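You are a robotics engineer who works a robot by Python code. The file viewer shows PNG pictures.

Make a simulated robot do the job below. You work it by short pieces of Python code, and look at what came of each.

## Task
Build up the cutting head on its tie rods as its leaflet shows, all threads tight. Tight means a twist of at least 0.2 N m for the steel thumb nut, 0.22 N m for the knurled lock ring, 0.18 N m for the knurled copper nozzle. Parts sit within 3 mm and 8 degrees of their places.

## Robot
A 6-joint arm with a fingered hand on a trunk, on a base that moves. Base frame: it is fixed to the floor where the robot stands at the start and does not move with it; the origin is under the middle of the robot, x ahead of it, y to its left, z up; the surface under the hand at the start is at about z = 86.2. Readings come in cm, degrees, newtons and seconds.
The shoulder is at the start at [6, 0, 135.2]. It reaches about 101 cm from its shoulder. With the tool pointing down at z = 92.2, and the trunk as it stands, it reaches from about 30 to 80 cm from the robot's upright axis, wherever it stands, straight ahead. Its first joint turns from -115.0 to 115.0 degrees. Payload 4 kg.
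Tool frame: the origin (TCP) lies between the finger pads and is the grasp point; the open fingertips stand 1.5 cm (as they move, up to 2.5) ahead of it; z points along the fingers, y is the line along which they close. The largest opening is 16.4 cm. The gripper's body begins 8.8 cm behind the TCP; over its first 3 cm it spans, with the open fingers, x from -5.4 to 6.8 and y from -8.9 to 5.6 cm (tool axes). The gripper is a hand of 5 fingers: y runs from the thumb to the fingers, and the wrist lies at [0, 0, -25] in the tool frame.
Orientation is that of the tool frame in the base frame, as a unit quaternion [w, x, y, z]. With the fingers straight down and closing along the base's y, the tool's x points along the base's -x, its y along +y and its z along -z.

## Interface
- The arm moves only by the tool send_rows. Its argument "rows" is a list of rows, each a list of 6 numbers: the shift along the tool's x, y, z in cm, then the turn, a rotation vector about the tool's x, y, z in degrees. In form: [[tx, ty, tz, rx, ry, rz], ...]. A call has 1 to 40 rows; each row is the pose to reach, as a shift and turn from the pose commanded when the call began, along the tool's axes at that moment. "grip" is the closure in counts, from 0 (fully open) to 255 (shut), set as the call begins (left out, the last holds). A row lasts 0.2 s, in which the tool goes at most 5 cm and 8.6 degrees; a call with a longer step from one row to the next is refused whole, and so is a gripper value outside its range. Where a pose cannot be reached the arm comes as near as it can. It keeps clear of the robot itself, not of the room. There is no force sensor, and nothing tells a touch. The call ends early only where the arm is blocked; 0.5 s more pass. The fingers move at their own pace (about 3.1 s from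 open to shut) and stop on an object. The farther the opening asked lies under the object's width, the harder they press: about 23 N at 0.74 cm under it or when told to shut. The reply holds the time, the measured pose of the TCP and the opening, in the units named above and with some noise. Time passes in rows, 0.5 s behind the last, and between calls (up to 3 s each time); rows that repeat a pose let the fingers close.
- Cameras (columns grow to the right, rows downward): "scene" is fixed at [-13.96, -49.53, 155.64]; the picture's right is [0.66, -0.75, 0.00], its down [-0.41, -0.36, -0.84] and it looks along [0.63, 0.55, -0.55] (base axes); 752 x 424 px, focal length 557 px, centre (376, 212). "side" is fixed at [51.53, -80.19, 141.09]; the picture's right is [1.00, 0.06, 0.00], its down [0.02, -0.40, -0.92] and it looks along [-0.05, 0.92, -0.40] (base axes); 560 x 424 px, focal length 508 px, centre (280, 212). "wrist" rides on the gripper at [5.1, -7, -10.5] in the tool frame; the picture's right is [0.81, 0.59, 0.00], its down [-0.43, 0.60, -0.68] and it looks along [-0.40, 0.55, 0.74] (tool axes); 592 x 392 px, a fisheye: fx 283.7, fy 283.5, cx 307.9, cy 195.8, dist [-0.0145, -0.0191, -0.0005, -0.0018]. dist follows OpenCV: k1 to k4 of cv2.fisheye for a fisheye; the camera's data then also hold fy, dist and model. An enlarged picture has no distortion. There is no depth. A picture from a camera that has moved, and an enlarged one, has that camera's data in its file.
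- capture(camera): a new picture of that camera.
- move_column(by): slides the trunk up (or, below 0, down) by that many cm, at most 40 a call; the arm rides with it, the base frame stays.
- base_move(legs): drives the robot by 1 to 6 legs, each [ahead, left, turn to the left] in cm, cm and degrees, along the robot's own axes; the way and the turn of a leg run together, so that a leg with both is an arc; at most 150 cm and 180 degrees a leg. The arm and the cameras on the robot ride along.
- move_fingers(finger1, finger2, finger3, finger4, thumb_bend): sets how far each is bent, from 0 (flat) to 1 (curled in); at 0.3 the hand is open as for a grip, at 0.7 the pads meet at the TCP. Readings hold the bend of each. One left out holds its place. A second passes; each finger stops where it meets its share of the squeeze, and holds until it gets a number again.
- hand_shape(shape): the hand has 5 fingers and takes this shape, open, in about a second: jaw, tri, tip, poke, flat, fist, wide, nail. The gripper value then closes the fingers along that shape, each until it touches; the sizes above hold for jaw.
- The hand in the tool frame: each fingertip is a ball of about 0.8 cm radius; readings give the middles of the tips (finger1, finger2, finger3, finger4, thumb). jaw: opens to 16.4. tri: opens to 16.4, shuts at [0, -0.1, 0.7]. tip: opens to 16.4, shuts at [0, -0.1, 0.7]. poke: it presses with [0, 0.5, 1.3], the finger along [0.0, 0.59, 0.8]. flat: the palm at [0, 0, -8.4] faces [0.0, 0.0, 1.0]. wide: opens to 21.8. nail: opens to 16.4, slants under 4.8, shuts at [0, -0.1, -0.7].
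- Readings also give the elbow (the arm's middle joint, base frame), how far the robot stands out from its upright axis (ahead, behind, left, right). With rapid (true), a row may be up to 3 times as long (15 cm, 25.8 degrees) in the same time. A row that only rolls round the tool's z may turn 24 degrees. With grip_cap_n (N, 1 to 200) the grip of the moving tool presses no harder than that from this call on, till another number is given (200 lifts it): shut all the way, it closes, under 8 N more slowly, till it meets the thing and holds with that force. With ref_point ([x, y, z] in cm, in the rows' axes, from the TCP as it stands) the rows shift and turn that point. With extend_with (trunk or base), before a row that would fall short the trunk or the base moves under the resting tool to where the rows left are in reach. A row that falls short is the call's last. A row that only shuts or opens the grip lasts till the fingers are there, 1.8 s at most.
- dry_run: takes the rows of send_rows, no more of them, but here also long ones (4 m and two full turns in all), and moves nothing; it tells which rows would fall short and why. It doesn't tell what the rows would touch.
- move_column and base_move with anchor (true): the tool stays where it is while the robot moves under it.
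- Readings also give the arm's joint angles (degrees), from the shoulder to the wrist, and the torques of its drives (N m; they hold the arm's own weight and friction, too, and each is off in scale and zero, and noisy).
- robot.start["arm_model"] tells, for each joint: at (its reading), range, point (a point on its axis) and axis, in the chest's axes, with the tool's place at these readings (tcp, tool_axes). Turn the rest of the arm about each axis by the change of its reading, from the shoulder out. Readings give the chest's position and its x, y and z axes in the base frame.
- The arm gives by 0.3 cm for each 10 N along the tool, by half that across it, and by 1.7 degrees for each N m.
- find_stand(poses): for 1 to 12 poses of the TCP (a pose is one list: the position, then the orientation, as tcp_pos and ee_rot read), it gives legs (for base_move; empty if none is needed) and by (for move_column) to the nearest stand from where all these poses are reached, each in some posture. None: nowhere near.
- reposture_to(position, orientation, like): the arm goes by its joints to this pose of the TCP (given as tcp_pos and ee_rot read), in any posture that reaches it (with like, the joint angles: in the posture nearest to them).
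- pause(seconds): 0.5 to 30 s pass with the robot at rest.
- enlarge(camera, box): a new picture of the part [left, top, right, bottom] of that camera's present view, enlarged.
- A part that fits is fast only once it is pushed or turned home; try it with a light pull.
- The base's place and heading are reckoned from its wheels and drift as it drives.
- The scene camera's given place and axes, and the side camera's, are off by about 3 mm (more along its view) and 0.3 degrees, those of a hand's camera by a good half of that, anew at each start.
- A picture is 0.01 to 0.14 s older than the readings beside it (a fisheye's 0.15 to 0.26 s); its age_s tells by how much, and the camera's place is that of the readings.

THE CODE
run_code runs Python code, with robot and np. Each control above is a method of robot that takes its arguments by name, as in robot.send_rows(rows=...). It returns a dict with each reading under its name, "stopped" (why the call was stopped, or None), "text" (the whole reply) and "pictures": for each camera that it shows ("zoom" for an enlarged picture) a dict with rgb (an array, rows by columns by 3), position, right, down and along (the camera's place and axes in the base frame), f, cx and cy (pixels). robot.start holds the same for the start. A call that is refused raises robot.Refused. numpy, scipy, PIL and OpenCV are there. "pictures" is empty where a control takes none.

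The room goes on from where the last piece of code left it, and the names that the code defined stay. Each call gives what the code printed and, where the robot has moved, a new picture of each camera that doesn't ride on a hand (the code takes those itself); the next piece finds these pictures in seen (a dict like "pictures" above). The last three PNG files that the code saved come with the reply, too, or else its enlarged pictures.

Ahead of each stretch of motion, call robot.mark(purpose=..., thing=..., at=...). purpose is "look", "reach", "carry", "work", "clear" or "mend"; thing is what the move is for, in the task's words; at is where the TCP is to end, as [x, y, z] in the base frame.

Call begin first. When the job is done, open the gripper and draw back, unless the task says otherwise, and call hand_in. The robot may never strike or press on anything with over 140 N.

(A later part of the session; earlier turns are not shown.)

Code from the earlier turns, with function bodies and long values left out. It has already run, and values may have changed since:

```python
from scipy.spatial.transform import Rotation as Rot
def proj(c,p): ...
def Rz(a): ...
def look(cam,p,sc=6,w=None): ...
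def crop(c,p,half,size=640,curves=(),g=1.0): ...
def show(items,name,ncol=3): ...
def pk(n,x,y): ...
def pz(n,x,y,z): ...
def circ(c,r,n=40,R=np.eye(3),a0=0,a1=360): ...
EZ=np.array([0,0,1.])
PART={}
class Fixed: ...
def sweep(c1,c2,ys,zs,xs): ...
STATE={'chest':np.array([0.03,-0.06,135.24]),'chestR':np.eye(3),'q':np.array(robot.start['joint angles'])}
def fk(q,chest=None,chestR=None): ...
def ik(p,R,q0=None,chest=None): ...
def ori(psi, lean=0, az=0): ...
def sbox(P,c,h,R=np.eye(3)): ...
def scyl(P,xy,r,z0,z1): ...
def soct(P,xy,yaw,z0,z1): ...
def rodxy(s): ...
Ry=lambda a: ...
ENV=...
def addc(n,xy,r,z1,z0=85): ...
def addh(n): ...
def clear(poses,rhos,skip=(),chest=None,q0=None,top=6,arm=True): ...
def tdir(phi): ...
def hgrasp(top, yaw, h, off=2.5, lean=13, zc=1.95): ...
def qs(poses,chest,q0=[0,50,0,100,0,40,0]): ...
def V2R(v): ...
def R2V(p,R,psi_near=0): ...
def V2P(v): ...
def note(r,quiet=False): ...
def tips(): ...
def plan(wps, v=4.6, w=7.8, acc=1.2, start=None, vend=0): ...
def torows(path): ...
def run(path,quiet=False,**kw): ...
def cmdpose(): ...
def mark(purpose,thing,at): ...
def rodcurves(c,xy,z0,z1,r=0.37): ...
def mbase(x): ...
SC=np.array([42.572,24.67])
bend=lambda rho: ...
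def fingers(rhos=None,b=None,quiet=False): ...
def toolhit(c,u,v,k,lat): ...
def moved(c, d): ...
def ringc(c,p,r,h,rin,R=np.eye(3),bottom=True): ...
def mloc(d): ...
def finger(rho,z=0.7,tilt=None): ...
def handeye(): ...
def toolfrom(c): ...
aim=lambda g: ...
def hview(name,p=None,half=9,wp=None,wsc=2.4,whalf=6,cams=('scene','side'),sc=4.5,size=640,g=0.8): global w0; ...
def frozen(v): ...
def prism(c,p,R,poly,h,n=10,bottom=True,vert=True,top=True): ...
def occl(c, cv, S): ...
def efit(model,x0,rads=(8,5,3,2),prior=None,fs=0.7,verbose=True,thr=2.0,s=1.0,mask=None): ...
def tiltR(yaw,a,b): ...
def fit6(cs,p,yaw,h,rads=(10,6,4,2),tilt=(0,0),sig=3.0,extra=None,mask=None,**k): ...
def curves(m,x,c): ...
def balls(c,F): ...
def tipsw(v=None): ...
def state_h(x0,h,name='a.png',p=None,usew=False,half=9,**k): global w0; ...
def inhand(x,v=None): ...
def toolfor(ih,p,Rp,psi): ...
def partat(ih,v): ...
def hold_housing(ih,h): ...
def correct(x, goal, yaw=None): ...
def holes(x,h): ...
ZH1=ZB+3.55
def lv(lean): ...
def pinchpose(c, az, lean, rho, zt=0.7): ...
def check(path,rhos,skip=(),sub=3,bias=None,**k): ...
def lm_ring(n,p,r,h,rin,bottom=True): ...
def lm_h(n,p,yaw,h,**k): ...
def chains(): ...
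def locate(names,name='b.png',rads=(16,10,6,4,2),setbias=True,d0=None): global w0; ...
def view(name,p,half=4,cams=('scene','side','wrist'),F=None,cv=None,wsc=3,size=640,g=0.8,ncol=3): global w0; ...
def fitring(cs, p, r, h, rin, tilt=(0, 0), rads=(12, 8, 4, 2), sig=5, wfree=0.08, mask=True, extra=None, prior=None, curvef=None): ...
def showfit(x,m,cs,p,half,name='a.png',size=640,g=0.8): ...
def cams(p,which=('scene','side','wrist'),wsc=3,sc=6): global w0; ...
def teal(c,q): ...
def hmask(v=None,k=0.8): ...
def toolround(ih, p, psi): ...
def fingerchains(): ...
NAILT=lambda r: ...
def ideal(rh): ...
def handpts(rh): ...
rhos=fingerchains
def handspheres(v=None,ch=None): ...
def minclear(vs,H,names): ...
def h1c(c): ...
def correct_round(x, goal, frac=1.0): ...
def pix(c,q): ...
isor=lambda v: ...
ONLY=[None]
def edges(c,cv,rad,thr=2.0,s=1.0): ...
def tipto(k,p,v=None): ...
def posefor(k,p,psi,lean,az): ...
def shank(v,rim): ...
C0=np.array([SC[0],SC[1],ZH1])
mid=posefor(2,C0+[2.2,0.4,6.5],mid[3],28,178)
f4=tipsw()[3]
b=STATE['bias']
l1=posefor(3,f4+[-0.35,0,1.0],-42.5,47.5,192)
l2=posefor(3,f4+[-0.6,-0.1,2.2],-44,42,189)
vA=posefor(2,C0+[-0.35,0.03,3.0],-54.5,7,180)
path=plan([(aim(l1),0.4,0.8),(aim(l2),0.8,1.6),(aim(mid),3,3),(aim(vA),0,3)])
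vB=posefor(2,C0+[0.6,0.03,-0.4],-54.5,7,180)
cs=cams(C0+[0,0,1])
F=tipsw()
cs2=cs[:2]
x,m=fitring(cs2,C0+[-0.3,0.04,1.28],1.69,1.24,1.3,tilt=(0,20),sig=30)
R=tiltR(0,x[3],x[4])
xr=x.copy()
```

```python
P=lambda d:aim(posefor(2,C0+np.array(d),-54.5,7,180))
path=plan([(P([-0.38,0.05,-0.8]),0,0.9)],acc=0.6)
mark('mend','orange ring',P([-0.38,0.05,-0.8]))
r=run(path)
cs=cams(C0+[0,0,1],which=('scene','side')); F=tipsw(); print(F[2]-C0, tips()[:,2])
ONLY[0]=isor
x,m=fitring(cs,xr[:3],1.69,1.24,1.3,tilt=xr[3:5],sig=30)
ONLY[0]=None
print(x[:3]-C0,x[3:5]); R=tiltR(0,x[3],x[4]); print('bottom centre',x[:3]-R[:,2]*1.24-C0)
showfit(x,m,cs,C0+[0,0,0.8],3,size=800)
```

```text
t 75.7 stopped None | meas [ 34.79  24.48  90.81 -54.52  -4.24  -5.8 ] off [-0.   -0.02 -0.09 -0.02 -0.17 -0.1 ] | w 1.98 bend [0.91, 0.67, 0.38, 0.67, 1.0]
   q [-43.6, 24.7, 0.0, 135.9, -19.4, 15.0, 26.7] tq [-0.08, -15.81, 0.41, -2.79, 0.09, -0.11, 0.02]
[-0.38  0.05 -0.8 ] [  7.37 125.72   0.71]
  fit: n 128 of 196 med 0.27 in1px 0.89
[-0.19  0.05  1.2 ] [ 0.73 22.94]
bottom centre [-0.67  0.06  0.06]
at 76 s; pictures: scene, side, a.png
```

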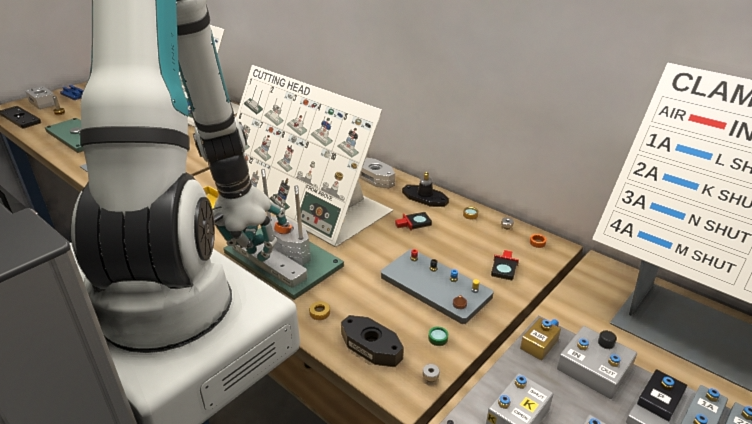

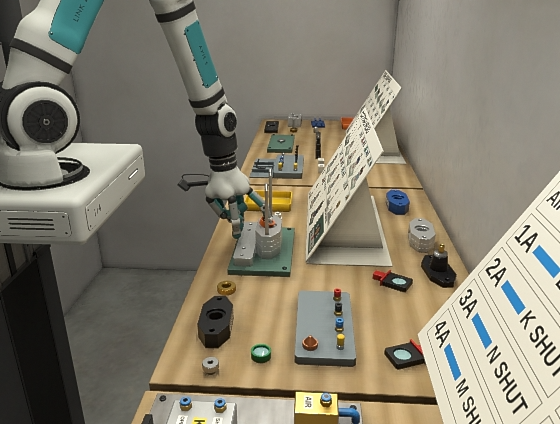

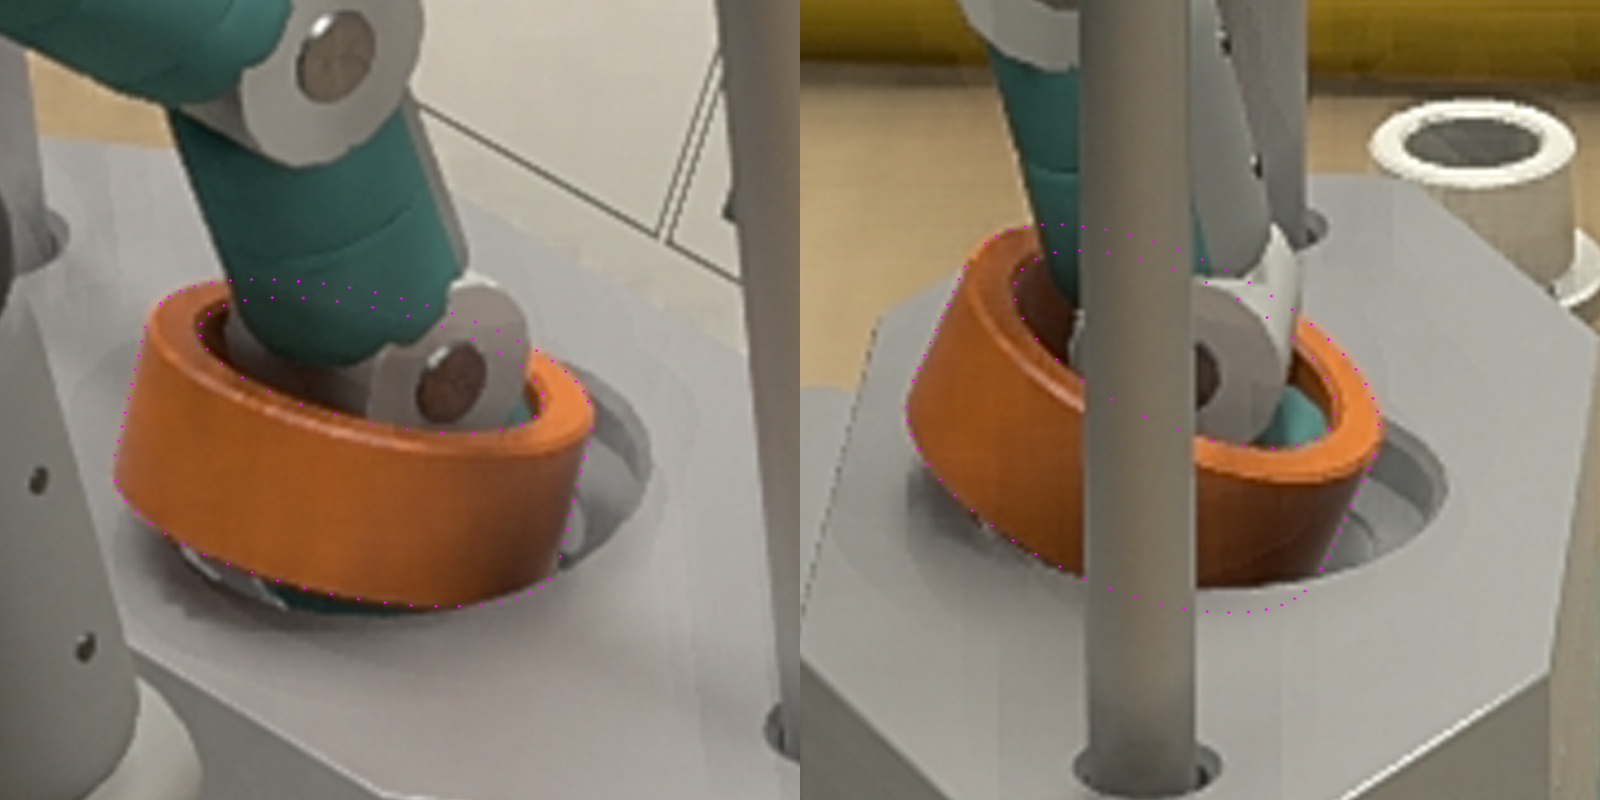

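```python
path=plan([(P([0.58,0.03,-0.45]),0,0.3)],acc=0.3)
mark('mend','orange ring',path[-1])
r=run(path)
def ringstate(x0,half=3,name='a.png',h=1.24,rin=1.3,only=isor,ref=None):
    ref=C0 if ref is None else ref
    cs=cams(x0[:3],which=('scene','side'))
    ONLY[0]=only
    try: x,m=fitring(cs,x0[:3],1.69,h,rin,tilt=x0[3:5],sig=30)
    finally: ONLY[0]=None
    R=tiltR(0,x[3],x[4]); print('top',x[:3]-ref,'tilt',x[3:5],'bottom centre',x[:3]-R[:,2]*h-ref)
    showfit(x,m,cs,x[:3]-[0,0,0.4],half,name=name,size=800); return x
print(tipsw()[2]-C0,tips()[:,2])
x=ringstate(np.r_[C0+[0,0,0.9],0,8])
```

```text
t 77.2 stopped None | meas [ 35.66  24.51  91.25 -54.52  -4.34  -5.85] off [-0.09  0.03  0.   -0.02 -0.28 -0.15] | w 2.0 bend [0.91, 0.67, 0.39, 0.67, 1.0]
   q [-42.6, 24.6, 0.0, 135.0, -18.4, 15.8, 24.7] tq [-0.05, -16.25, 0.45, -3.75, -0.3, -0.59, 0.02]
[ 0.34  0.09 -0.45] [  7.12 125.23   0.68]
  fit: n 90 of 196 med 0.32 in1px 0.93
top [-0.01  0.08  1.16] tilt [ 0.27 15.89] bottom centre [-0.35  0.08 -0.03]
at 77 s; pictures: scene, side, a.png
```

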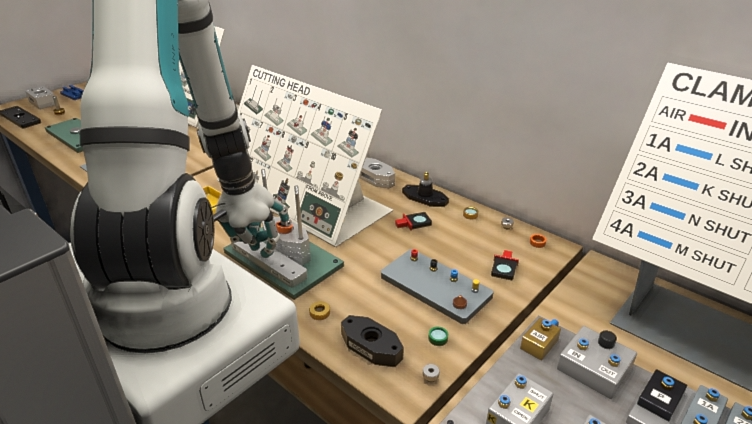

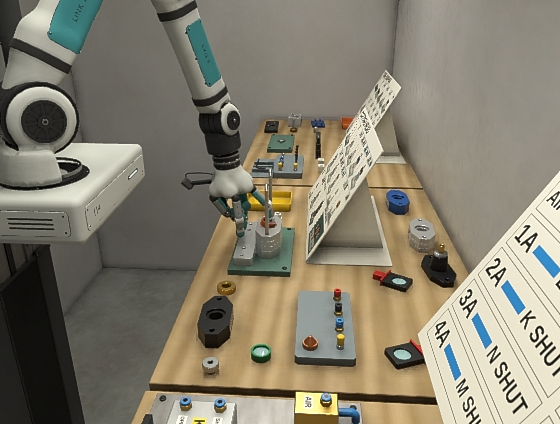

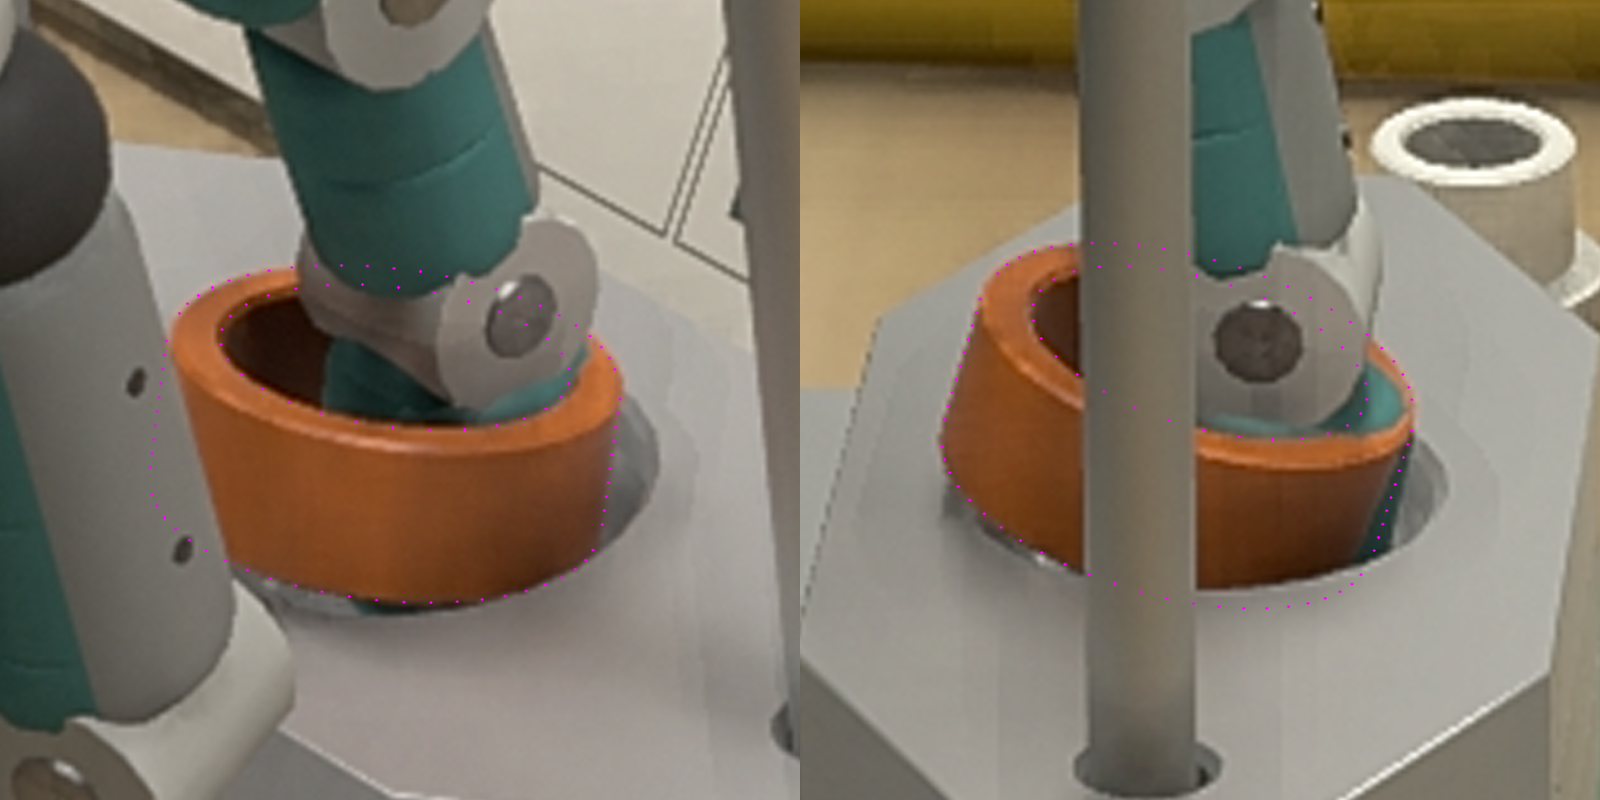

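```python
path=plan([(STATE['cmd']+[0.42,-0.04,0.22,0,0,0],0,0.2)],acc=0.3)
mark('mend','orange ring',path[-1])
r=run(path)
print(tipsw()[2]-C0,tips()[:,2])
x=ringstate(np.r_[C0+[0,0,0.9],0,8])
```

```text
t 78.3 stopped None | meas [ 36.    24.57  91.56 -54.36  -4.29  -5.94] off [-0.17  0.13  0.09  0.14 -0.23 -0.24] | w 1.99 bend [0.91, 0.67, 0.39, 0.67, 1.0]
   q [-42.2, 24.3, 0.0, 134.7, -17.6, 16.3, 23.4] tq [0.76, -15.72, 0.41, -3.0, -0.17, -0.2, 0.1]
[ 0.75 -0.07 -0.27] [  7.11 126.19   0.72]
  fit: n 66 of 196 med 0.36 in1px 0.76
top [ 0.11 -0.01  1.18] tilt [-4.35 -2.01] bottom centre [ 0.15 -0.11 -0.06]
at 78 s; pictures: scene, side, a.png
```

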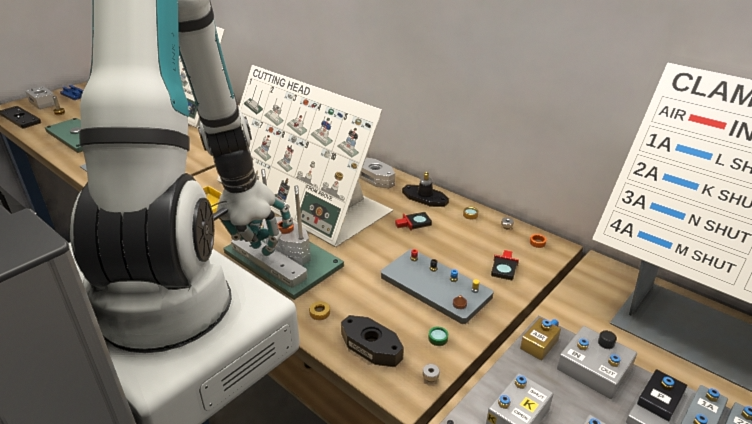

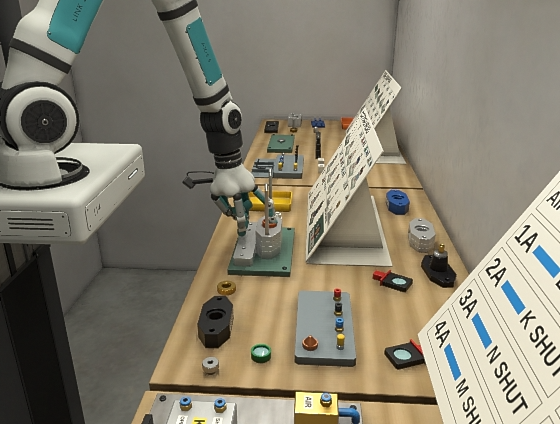

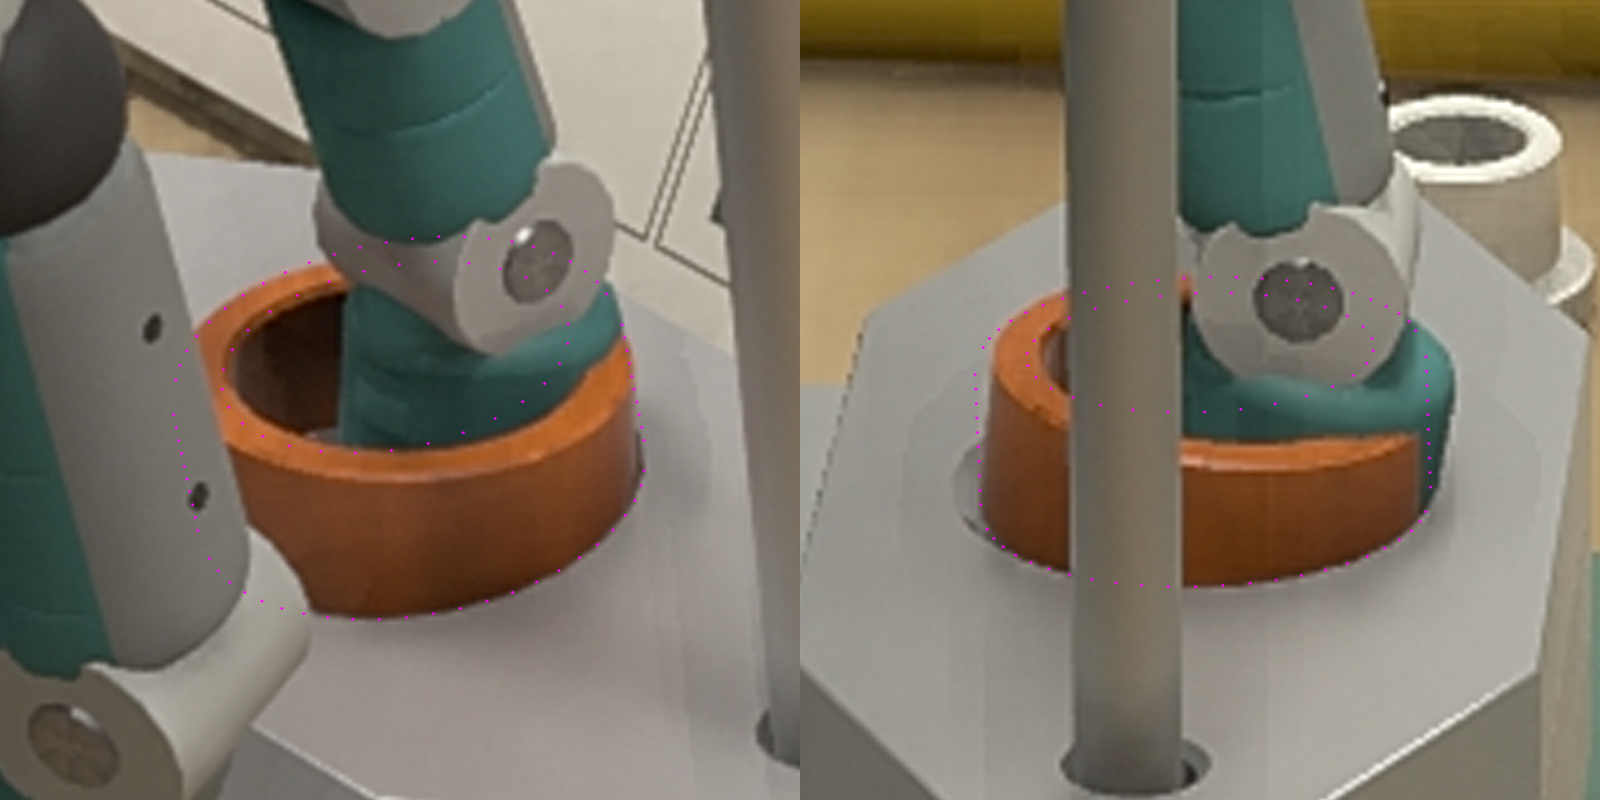

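```python
path=plan([(P([0.05,0.0,-0.35]),0.25,0.5),(P([-0.05,0,2.6]),0,1.2)],acc=0.6)
mark('clear','orange ring',path[-1])
r=run(path)
def seated(p,r=1.69,rin=1.3,hv=0.65,only=None,half=3,name='a.png',which=('scene','side'),ref=None,sig=30):
    cs=cams(p,which=which); ONLY[0]=only
    try: x,m=fitring(cs,p,r,hv,rin,sig=sig,curvef=lambda c,q,R:ringc(c,q,r,hv,rin,R,bottom=False))
    finally: ONLY[0]=None
    print('top',x[:3]-(p if ref is None else ref),'tilt',x[3:5]); showfit(x,m,cs,x[:3]-[0,0,0.3],half,name=name,size=800 if len(cs)<3 else 640); return x
x=seated(C0+[0,0,0.75],only=isor,ref=C0)
```

```text
t 80.0 stopped None | meas [ 35.43  24.6   94.35 -54.36  -4.19  -5.89] off [ 0.05  0.09  0.01  0.14 -0.13 -0.19] | w 1.99 bend [0.91, 0.67, 0.38, 0.67, 1.0]
   q [-43.1, 19.1, 0.0, 136.0, -14.2, 20.3, 20.7] tq [0.2, -14.03, -0.08, -3.59, 0.19, -0.04, -0.03]
  fit: n 126 of 148 med 0.41 in1px 0.90
top [0.13 0.01 0.85] tilt [ 0.02 -0.02]
at 80 s; pictures: scene, side, a.png
```

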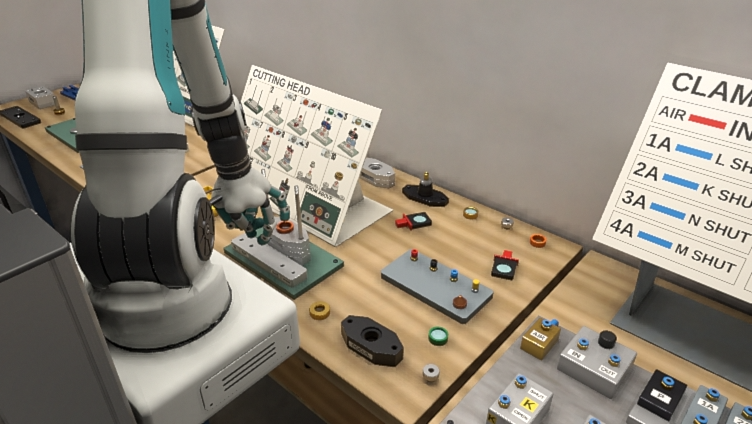

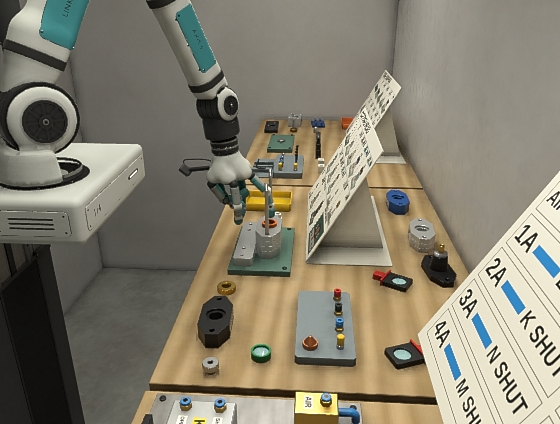

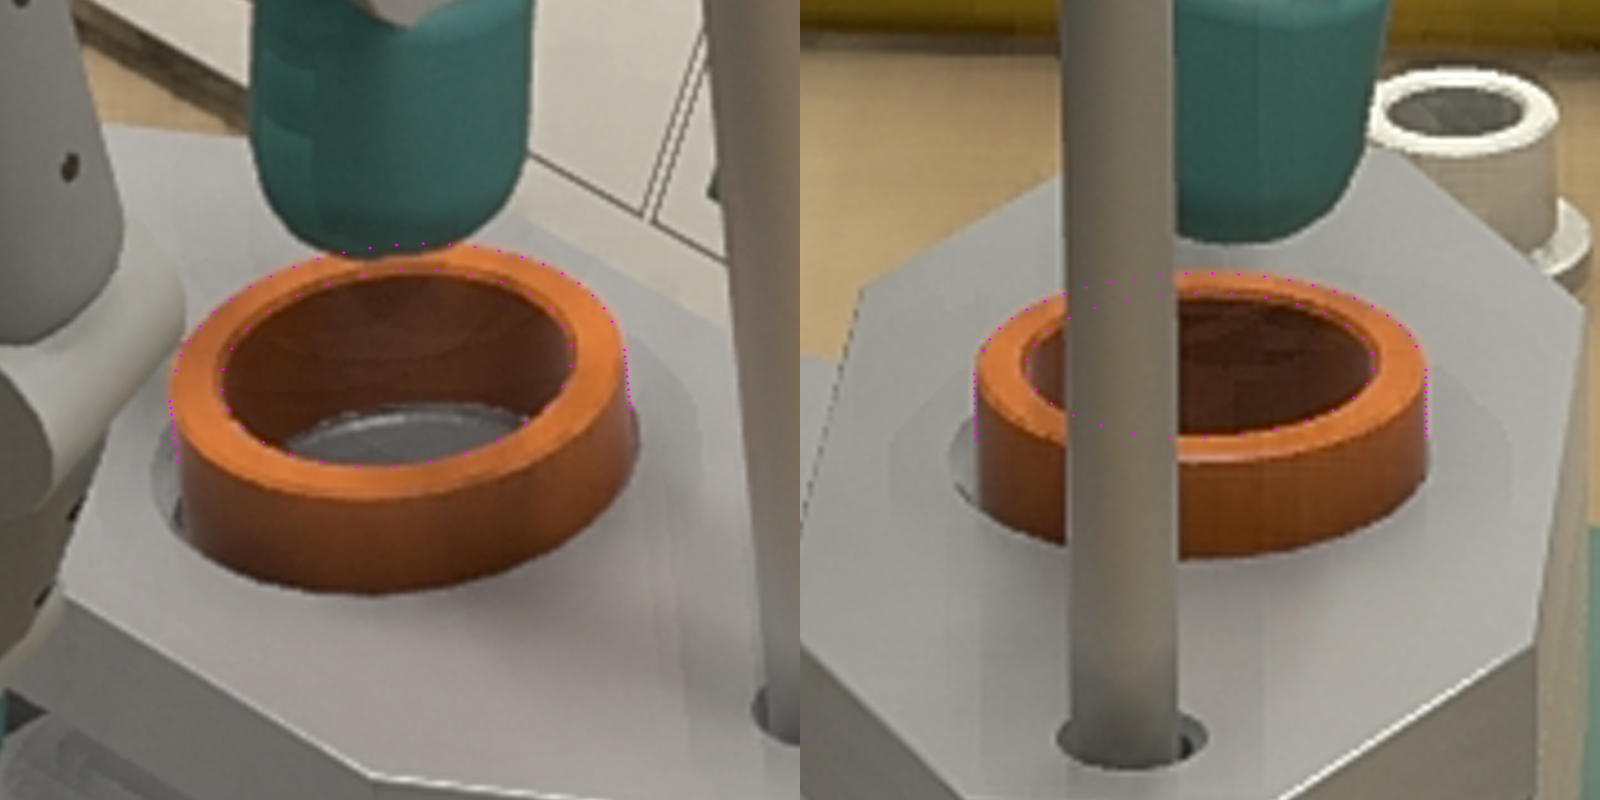

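```python
del ENV['ring']
ENV['ring1']=lambda P:scyl(P,SC,1.8,ZH1,ZH1+0.87)
p,R,pts=fk(STATE['q']); print(pts)
W=pts[5]
a=np.array(p+R@[0,0,-25])
c1=look('scene',a,sc=4); c2=look('side',a,sc=4)
def sil(c,p,r):
    d=p-c['position']; d/=np.linalg.norm(d); u=np.cross(d,EZ); u/=np.linalg.norm(u); v=np.cross(d,u)
    return np.array([p+r*(np.cos(t)*u+np.sin(t)*v) for t in np.linspace(0,6.28,60)])
its=[crop(c,a,12,640,curves=[sil(c,a,5.8),sil(c,a,4.5)],g=0.8) for c in (c1,c2)]
D1=np.array([68.8,13,85.8])
its+=[crop(look(k,D1,sc=6),D1,5.5,640,g=0.7) for k in ('scene','side')]
show(its,'a.png',ncol=2)
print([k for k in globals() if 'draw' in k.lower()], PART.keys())
```

```text
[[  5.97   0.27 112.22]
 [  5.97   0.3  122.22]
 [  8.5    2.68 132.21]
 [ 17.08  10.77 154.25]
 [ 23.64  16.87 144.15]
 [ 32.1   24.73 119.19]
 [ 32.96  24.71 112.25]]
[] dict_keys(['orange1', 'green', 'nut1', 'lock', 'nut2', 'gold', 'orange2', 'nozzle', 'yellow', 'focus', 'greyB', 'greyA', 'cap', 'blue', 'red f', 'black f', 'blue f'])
at 80 s; pictures: a.png
```

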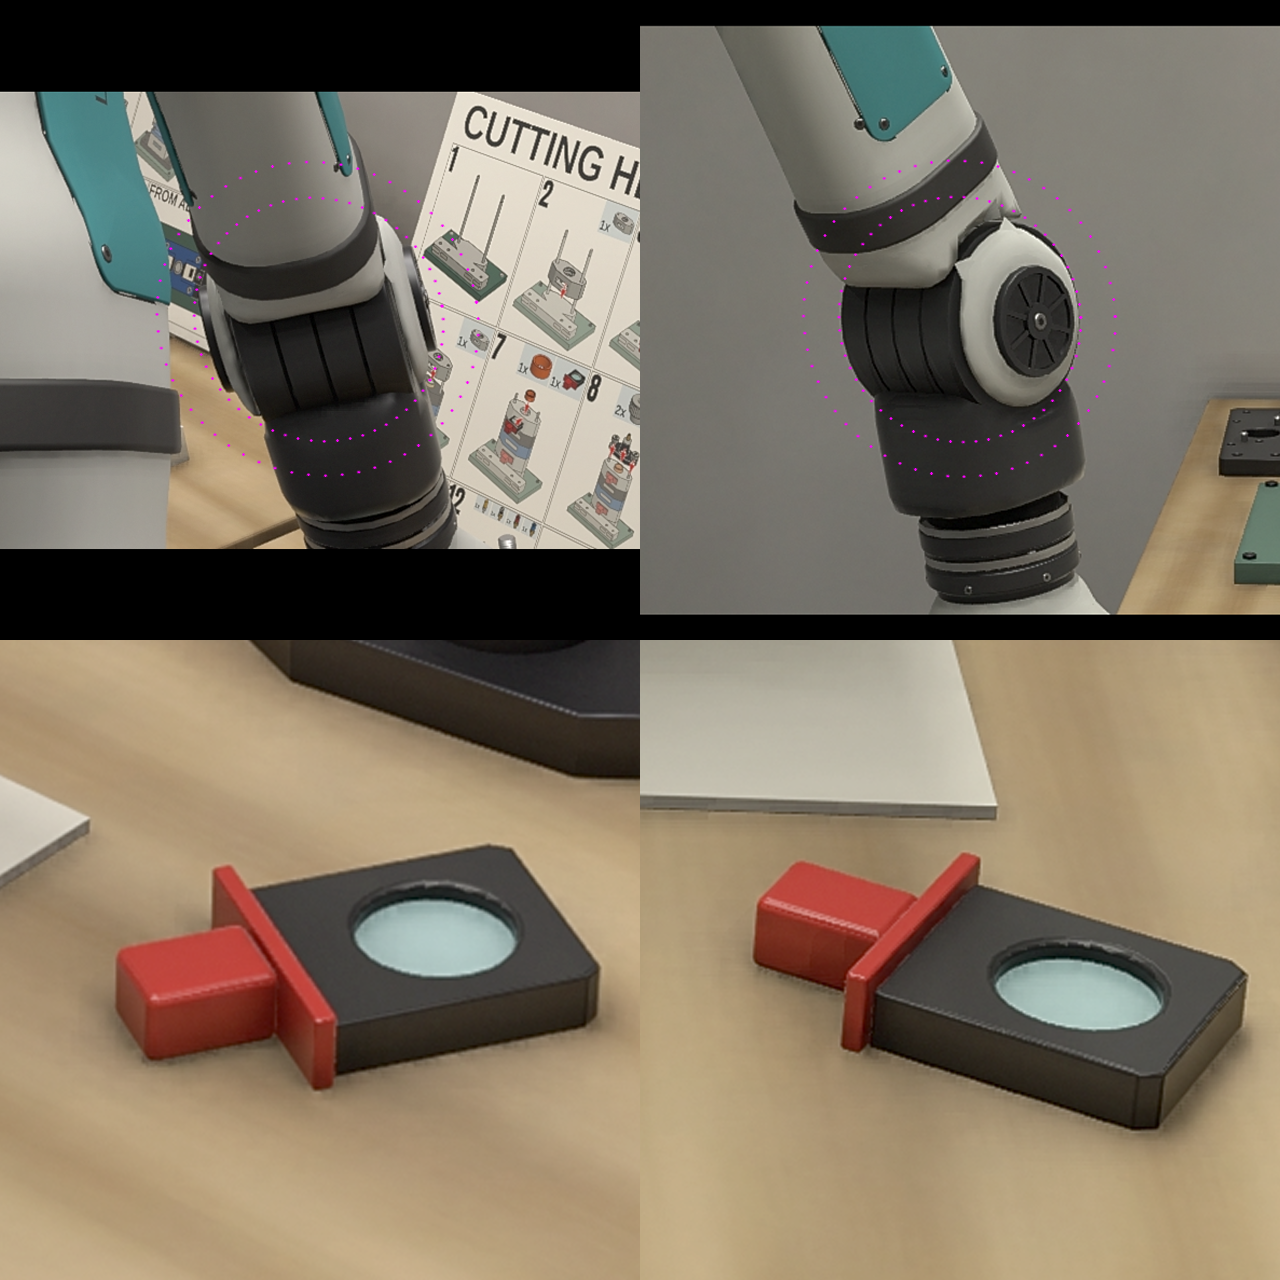

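```python
def raybox(o,P,lo,hi):
    D=P-o
    with np.errstate(divide='ignore',invalid='ignore'):
        t0=(lo-o)/D; t1=(hi-o)/D
    tn=np.minimum(t0,t1).max(1); tf=np.maximum(t0,t1).min(1); return (tn<tf)&(tn<1-1e-3)&(tf>0)
DD=np.array([5.0,4.2,0.95, 0.3,4.9,-0.7,0.7, 2.2,1.78,-0.6,0.6, 2.8,1.55])
def drawer(c,p,R,d=None,xmax=99):
    L,W,H,t,Wf,f0,f1,Lh,Wh,h0,h1,xg,rg=DD if d is None else d; ch=0.25
    rect=lambda x0,x1,w:np.array([[x1,-w/2],[x1,w/2],[x0,w/2],[x0,-w/2]])
    body=np.array([[L-ch,-W/2],[L,-W/2+ch],[L,W/2-ch],[L-ch,W/2],[0,W/2],[0,-W/2]])
    parts=[(body,H/2,H),(rect(-t,0,Wf),f1,f1-f0),(rect(-t-Lh,-t,Wh),h1,h1-h0)]
    B=[(np.array([0,-W/2,-H/2]),np.array([L,W/2,H/2])),(np.array([-t,-Wf/2,f0]),np.array([0,Wf/2,f1])),(np.array([-t-Lh,-Wh/2,h0]),np.array([-t,Wh/2,h1]))]
    o=R.T@(c['position']-p); out=[]
    for i,(poly,zt,h) in enumerate(parts):
        for cv in prism(c,p+R[:,2]*zt,R,poly,h,n=8)+([circ(p+R@[xg,0,H/2],rg,30,R)] if i==0 else []):
            Q=(cv-p)@R; hid=Q[:,0]>xmax
            for j,(lo,hi) in enumerate(B):
                if j!=i: hid=hid|raybox(o,Q,lo+0.01,hi-0.01)
            ok=frozen(~hid)
            if ok.sum()>=3: out.append(cv[ok])
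    return out
def dR(yaw,pitch,roll=0): return Rz(yaw)@Rot.from_euler('yx',[pitch,roll],degrees=True).as_matrix()
e=lambda a:np.array([np.cos(np.radians(a)),np.sin(np.radians(a)),0])
pa=np.array([70.64,11.96,85.7])-2.8*e(-30.5); pb=np.array([67.55,-11.48,85.7])-2.8*e(212)
ca=[look(k,pa+e(-30.5)*1.2,sc=6) for k in ('scene','side')]; cb=[look(k,pb+e(212)*1.2,sc=6) for k in ('scene','side')]
def m(x):
    return [(c,cv) for c in ca for cv in drawer(c,np.r_[x[0:2],x[6]],dR(x[2],x[7]),x[8:])]+[(c,cv) for c in cb[:1] for cv in drawer(c,np.r_[x[3:5],x[6]],dR(x[5],x[7]),x[8:])]
x0=np.r_[pa[:2],-30.5,pb[:2],212,85.7,1.5,DD]
x=efit(m,x0,rads=(10,6,4,3,2),prior=lambda x:np.r_[(x[8:]-DD)/0.15,(x[6]-85.7)/0.2])
print(x[:8],x[8:])
show([crop(c,q,5,800,curves=curves(m,x,c),g=0.7) for c,q in ((ca[0],pa+e(-30.5)*1.2),(ca[1],pa+e(-30.5)*1.2),(cb[0],pb+e(212)*1.2),(cb[1],pb+e(212)*1.2))],'a.png',ncol=2)
xd=x.copy()
```

```text
  fit: n 577 of 678 med 0.45 in1px 0.80
[ 68.2   13.35 -30.53  70.15 -10.23 206.52  85.48  -0.19] [ 5.04  4.39  1.04  0.38  4.95 -0.53  0.91  2.36  1.68 -0.49  0.78  2.82  1.43]
at 80 s; pictures: a.png
```

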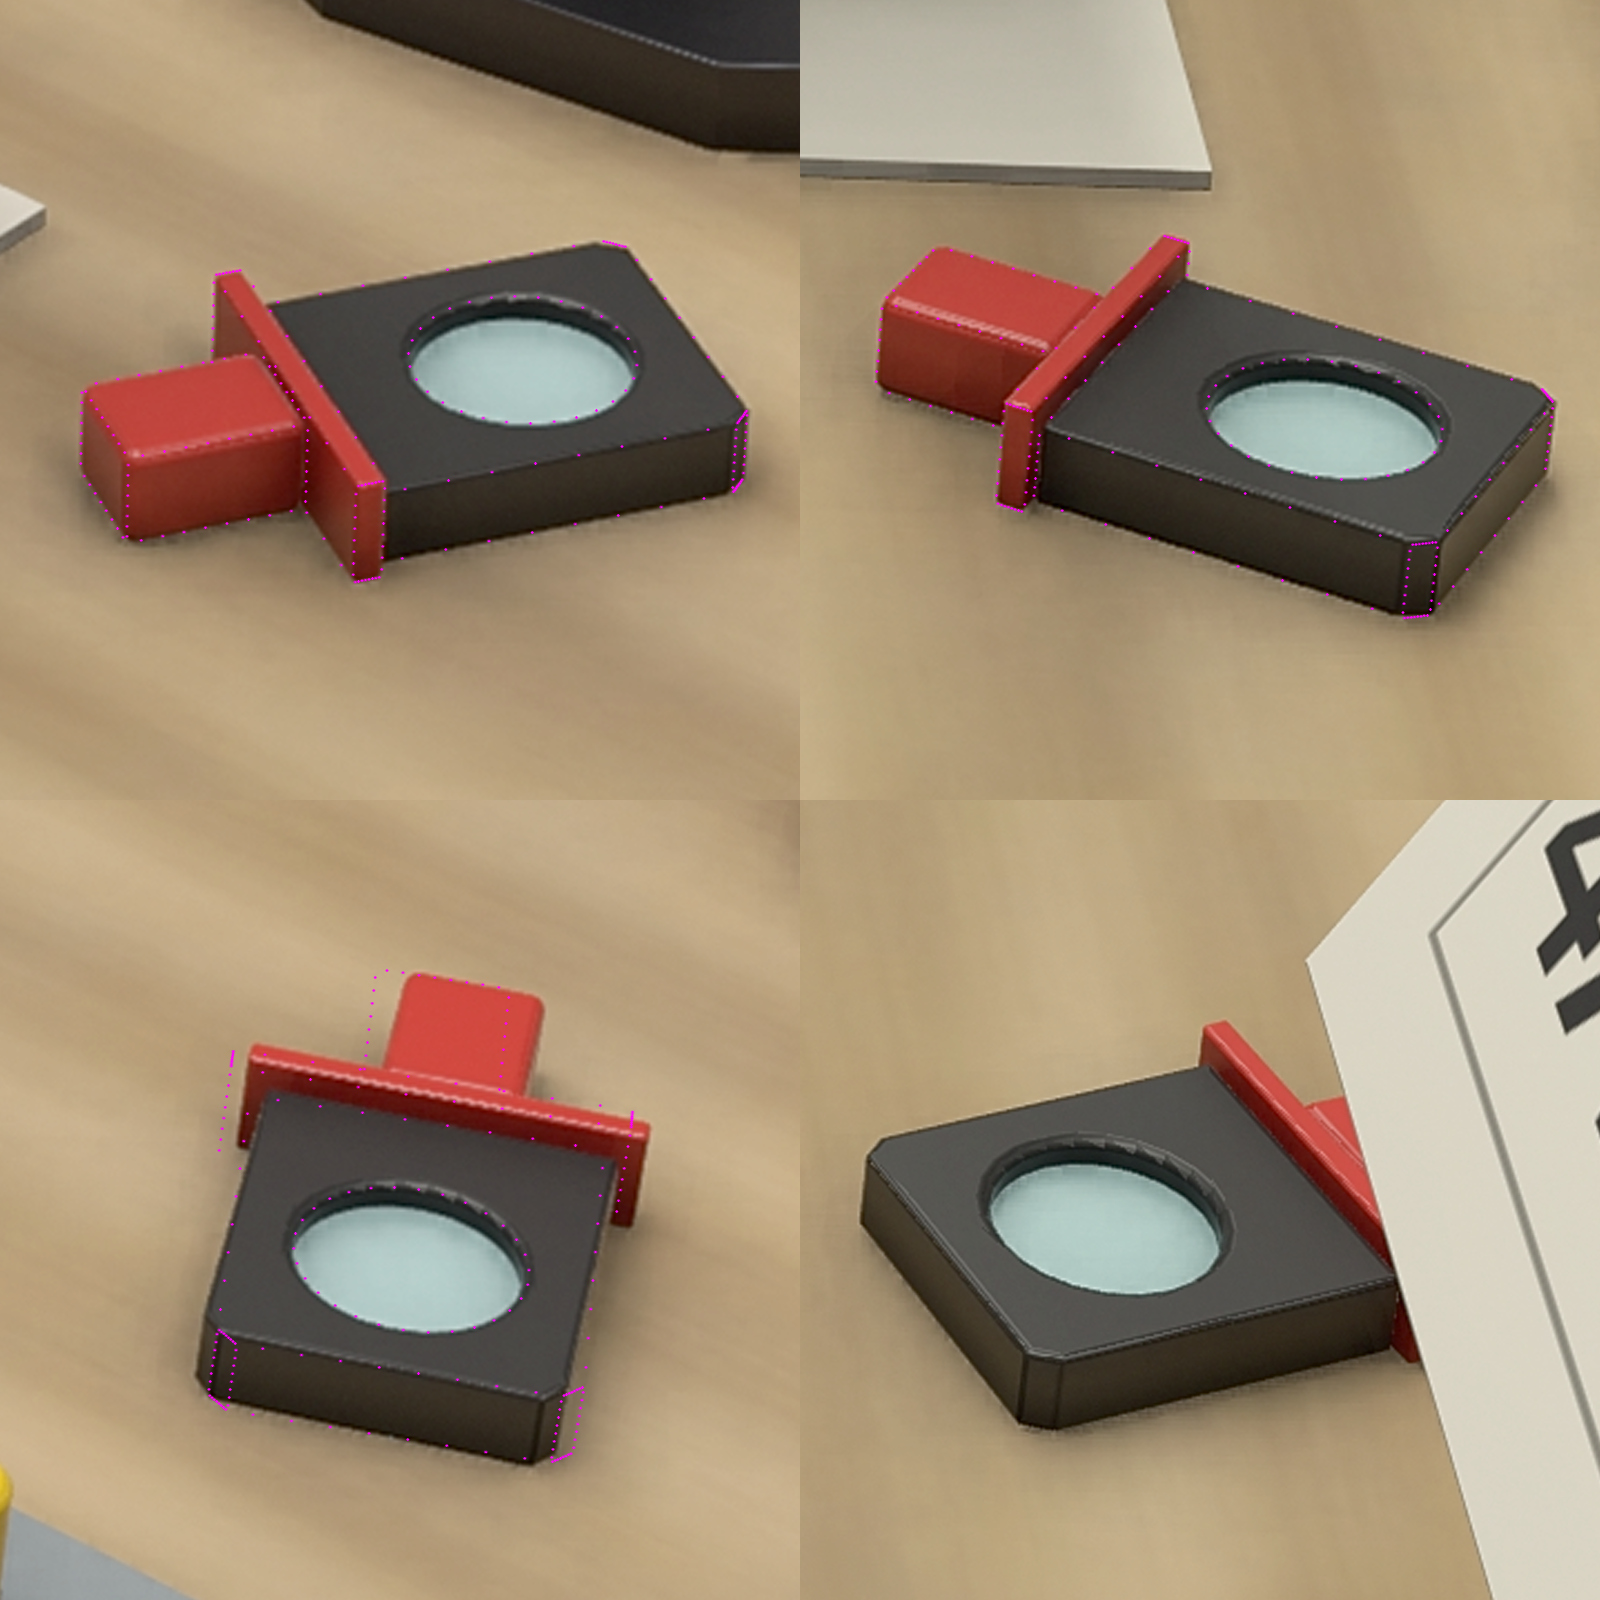

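```python
q1=pz('a',248,1048,86.42); q2=pz('a',650,1124,86.42); print(q1,q2,np.linalg.norm(q2-q1),np.degrees(np.arctan2(*(q2-q1)[[1,0]])))
yb=np.degrees(np.arctan2(*(q2-q1)[[1,0]]))-90+360; pb=(q1+q2)/2+0.3*e(yb); print(yb,pb)
def m(x):
    return [(c,cv) for c in ca for cv in drawer(c,np.r_[x[0:2],x[6]],dR(x[2],x[7]),x[8:])]+[(c,cv) for c in cb[:1] for cv in drawer(c,np.r_[x[3:5],x[6]],dR(x[5],x[7]),x[8:])]+[(c,cv[frozen(proj(c,cv)[:,0]<ulim)]) for c in cb[1:] for cv in drawer(c,np.r_[x[3:5],x[6]],dR(x[5],x[7]),x[8:]) if frozen((proj(c,cv)[:,0]<ulim).sum()>=3)]
ulim=pk('a',1310,1000)[1]
x0=np.r_[xd[:3],pb[:2],yb,85.54,0,xd[8:]]
x=efit(m,x0,rads=(10,6,4,3,2),prior=lambda x:np.r_[(x[8:]-xd[8:])/0.3,(x[6]-85.54)/0.2])
print(x[:8],x[8:])
show([crop(c,q,4.6,800,curves=curves(m,x,c),g=0.7) for c,q in ((ca[0],pa+e(-30.5)*1.2),(ca[1],pa+e(-30.5)*1.2),(cb[0],pb+e(212)*1.2-[0,0,0.8]),(cb[1],pb+e(212)*1.2-[0,0,0.8]))],'a.png',ncol=2)
```

```text
[69.49 -8.   86.42] [ 71.44 -12.6   86.42] 5.002278417845337 -67.03225882936628
202.9677411706337 [ 70.19 -10.42  86.42]
  fit: n 776 of 815 med 0.43 in1px 0.82
[ 68.19  13.33 -30.78  70.21 -10.42 201.66  85.49  -0.43] [ 5.04  4.37  1.05  0.38  4.98 -0.51  0.91  2.36  1.73 -0.47  0.78  2.84  1.43]
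at 80 s; pictures: a.png
```

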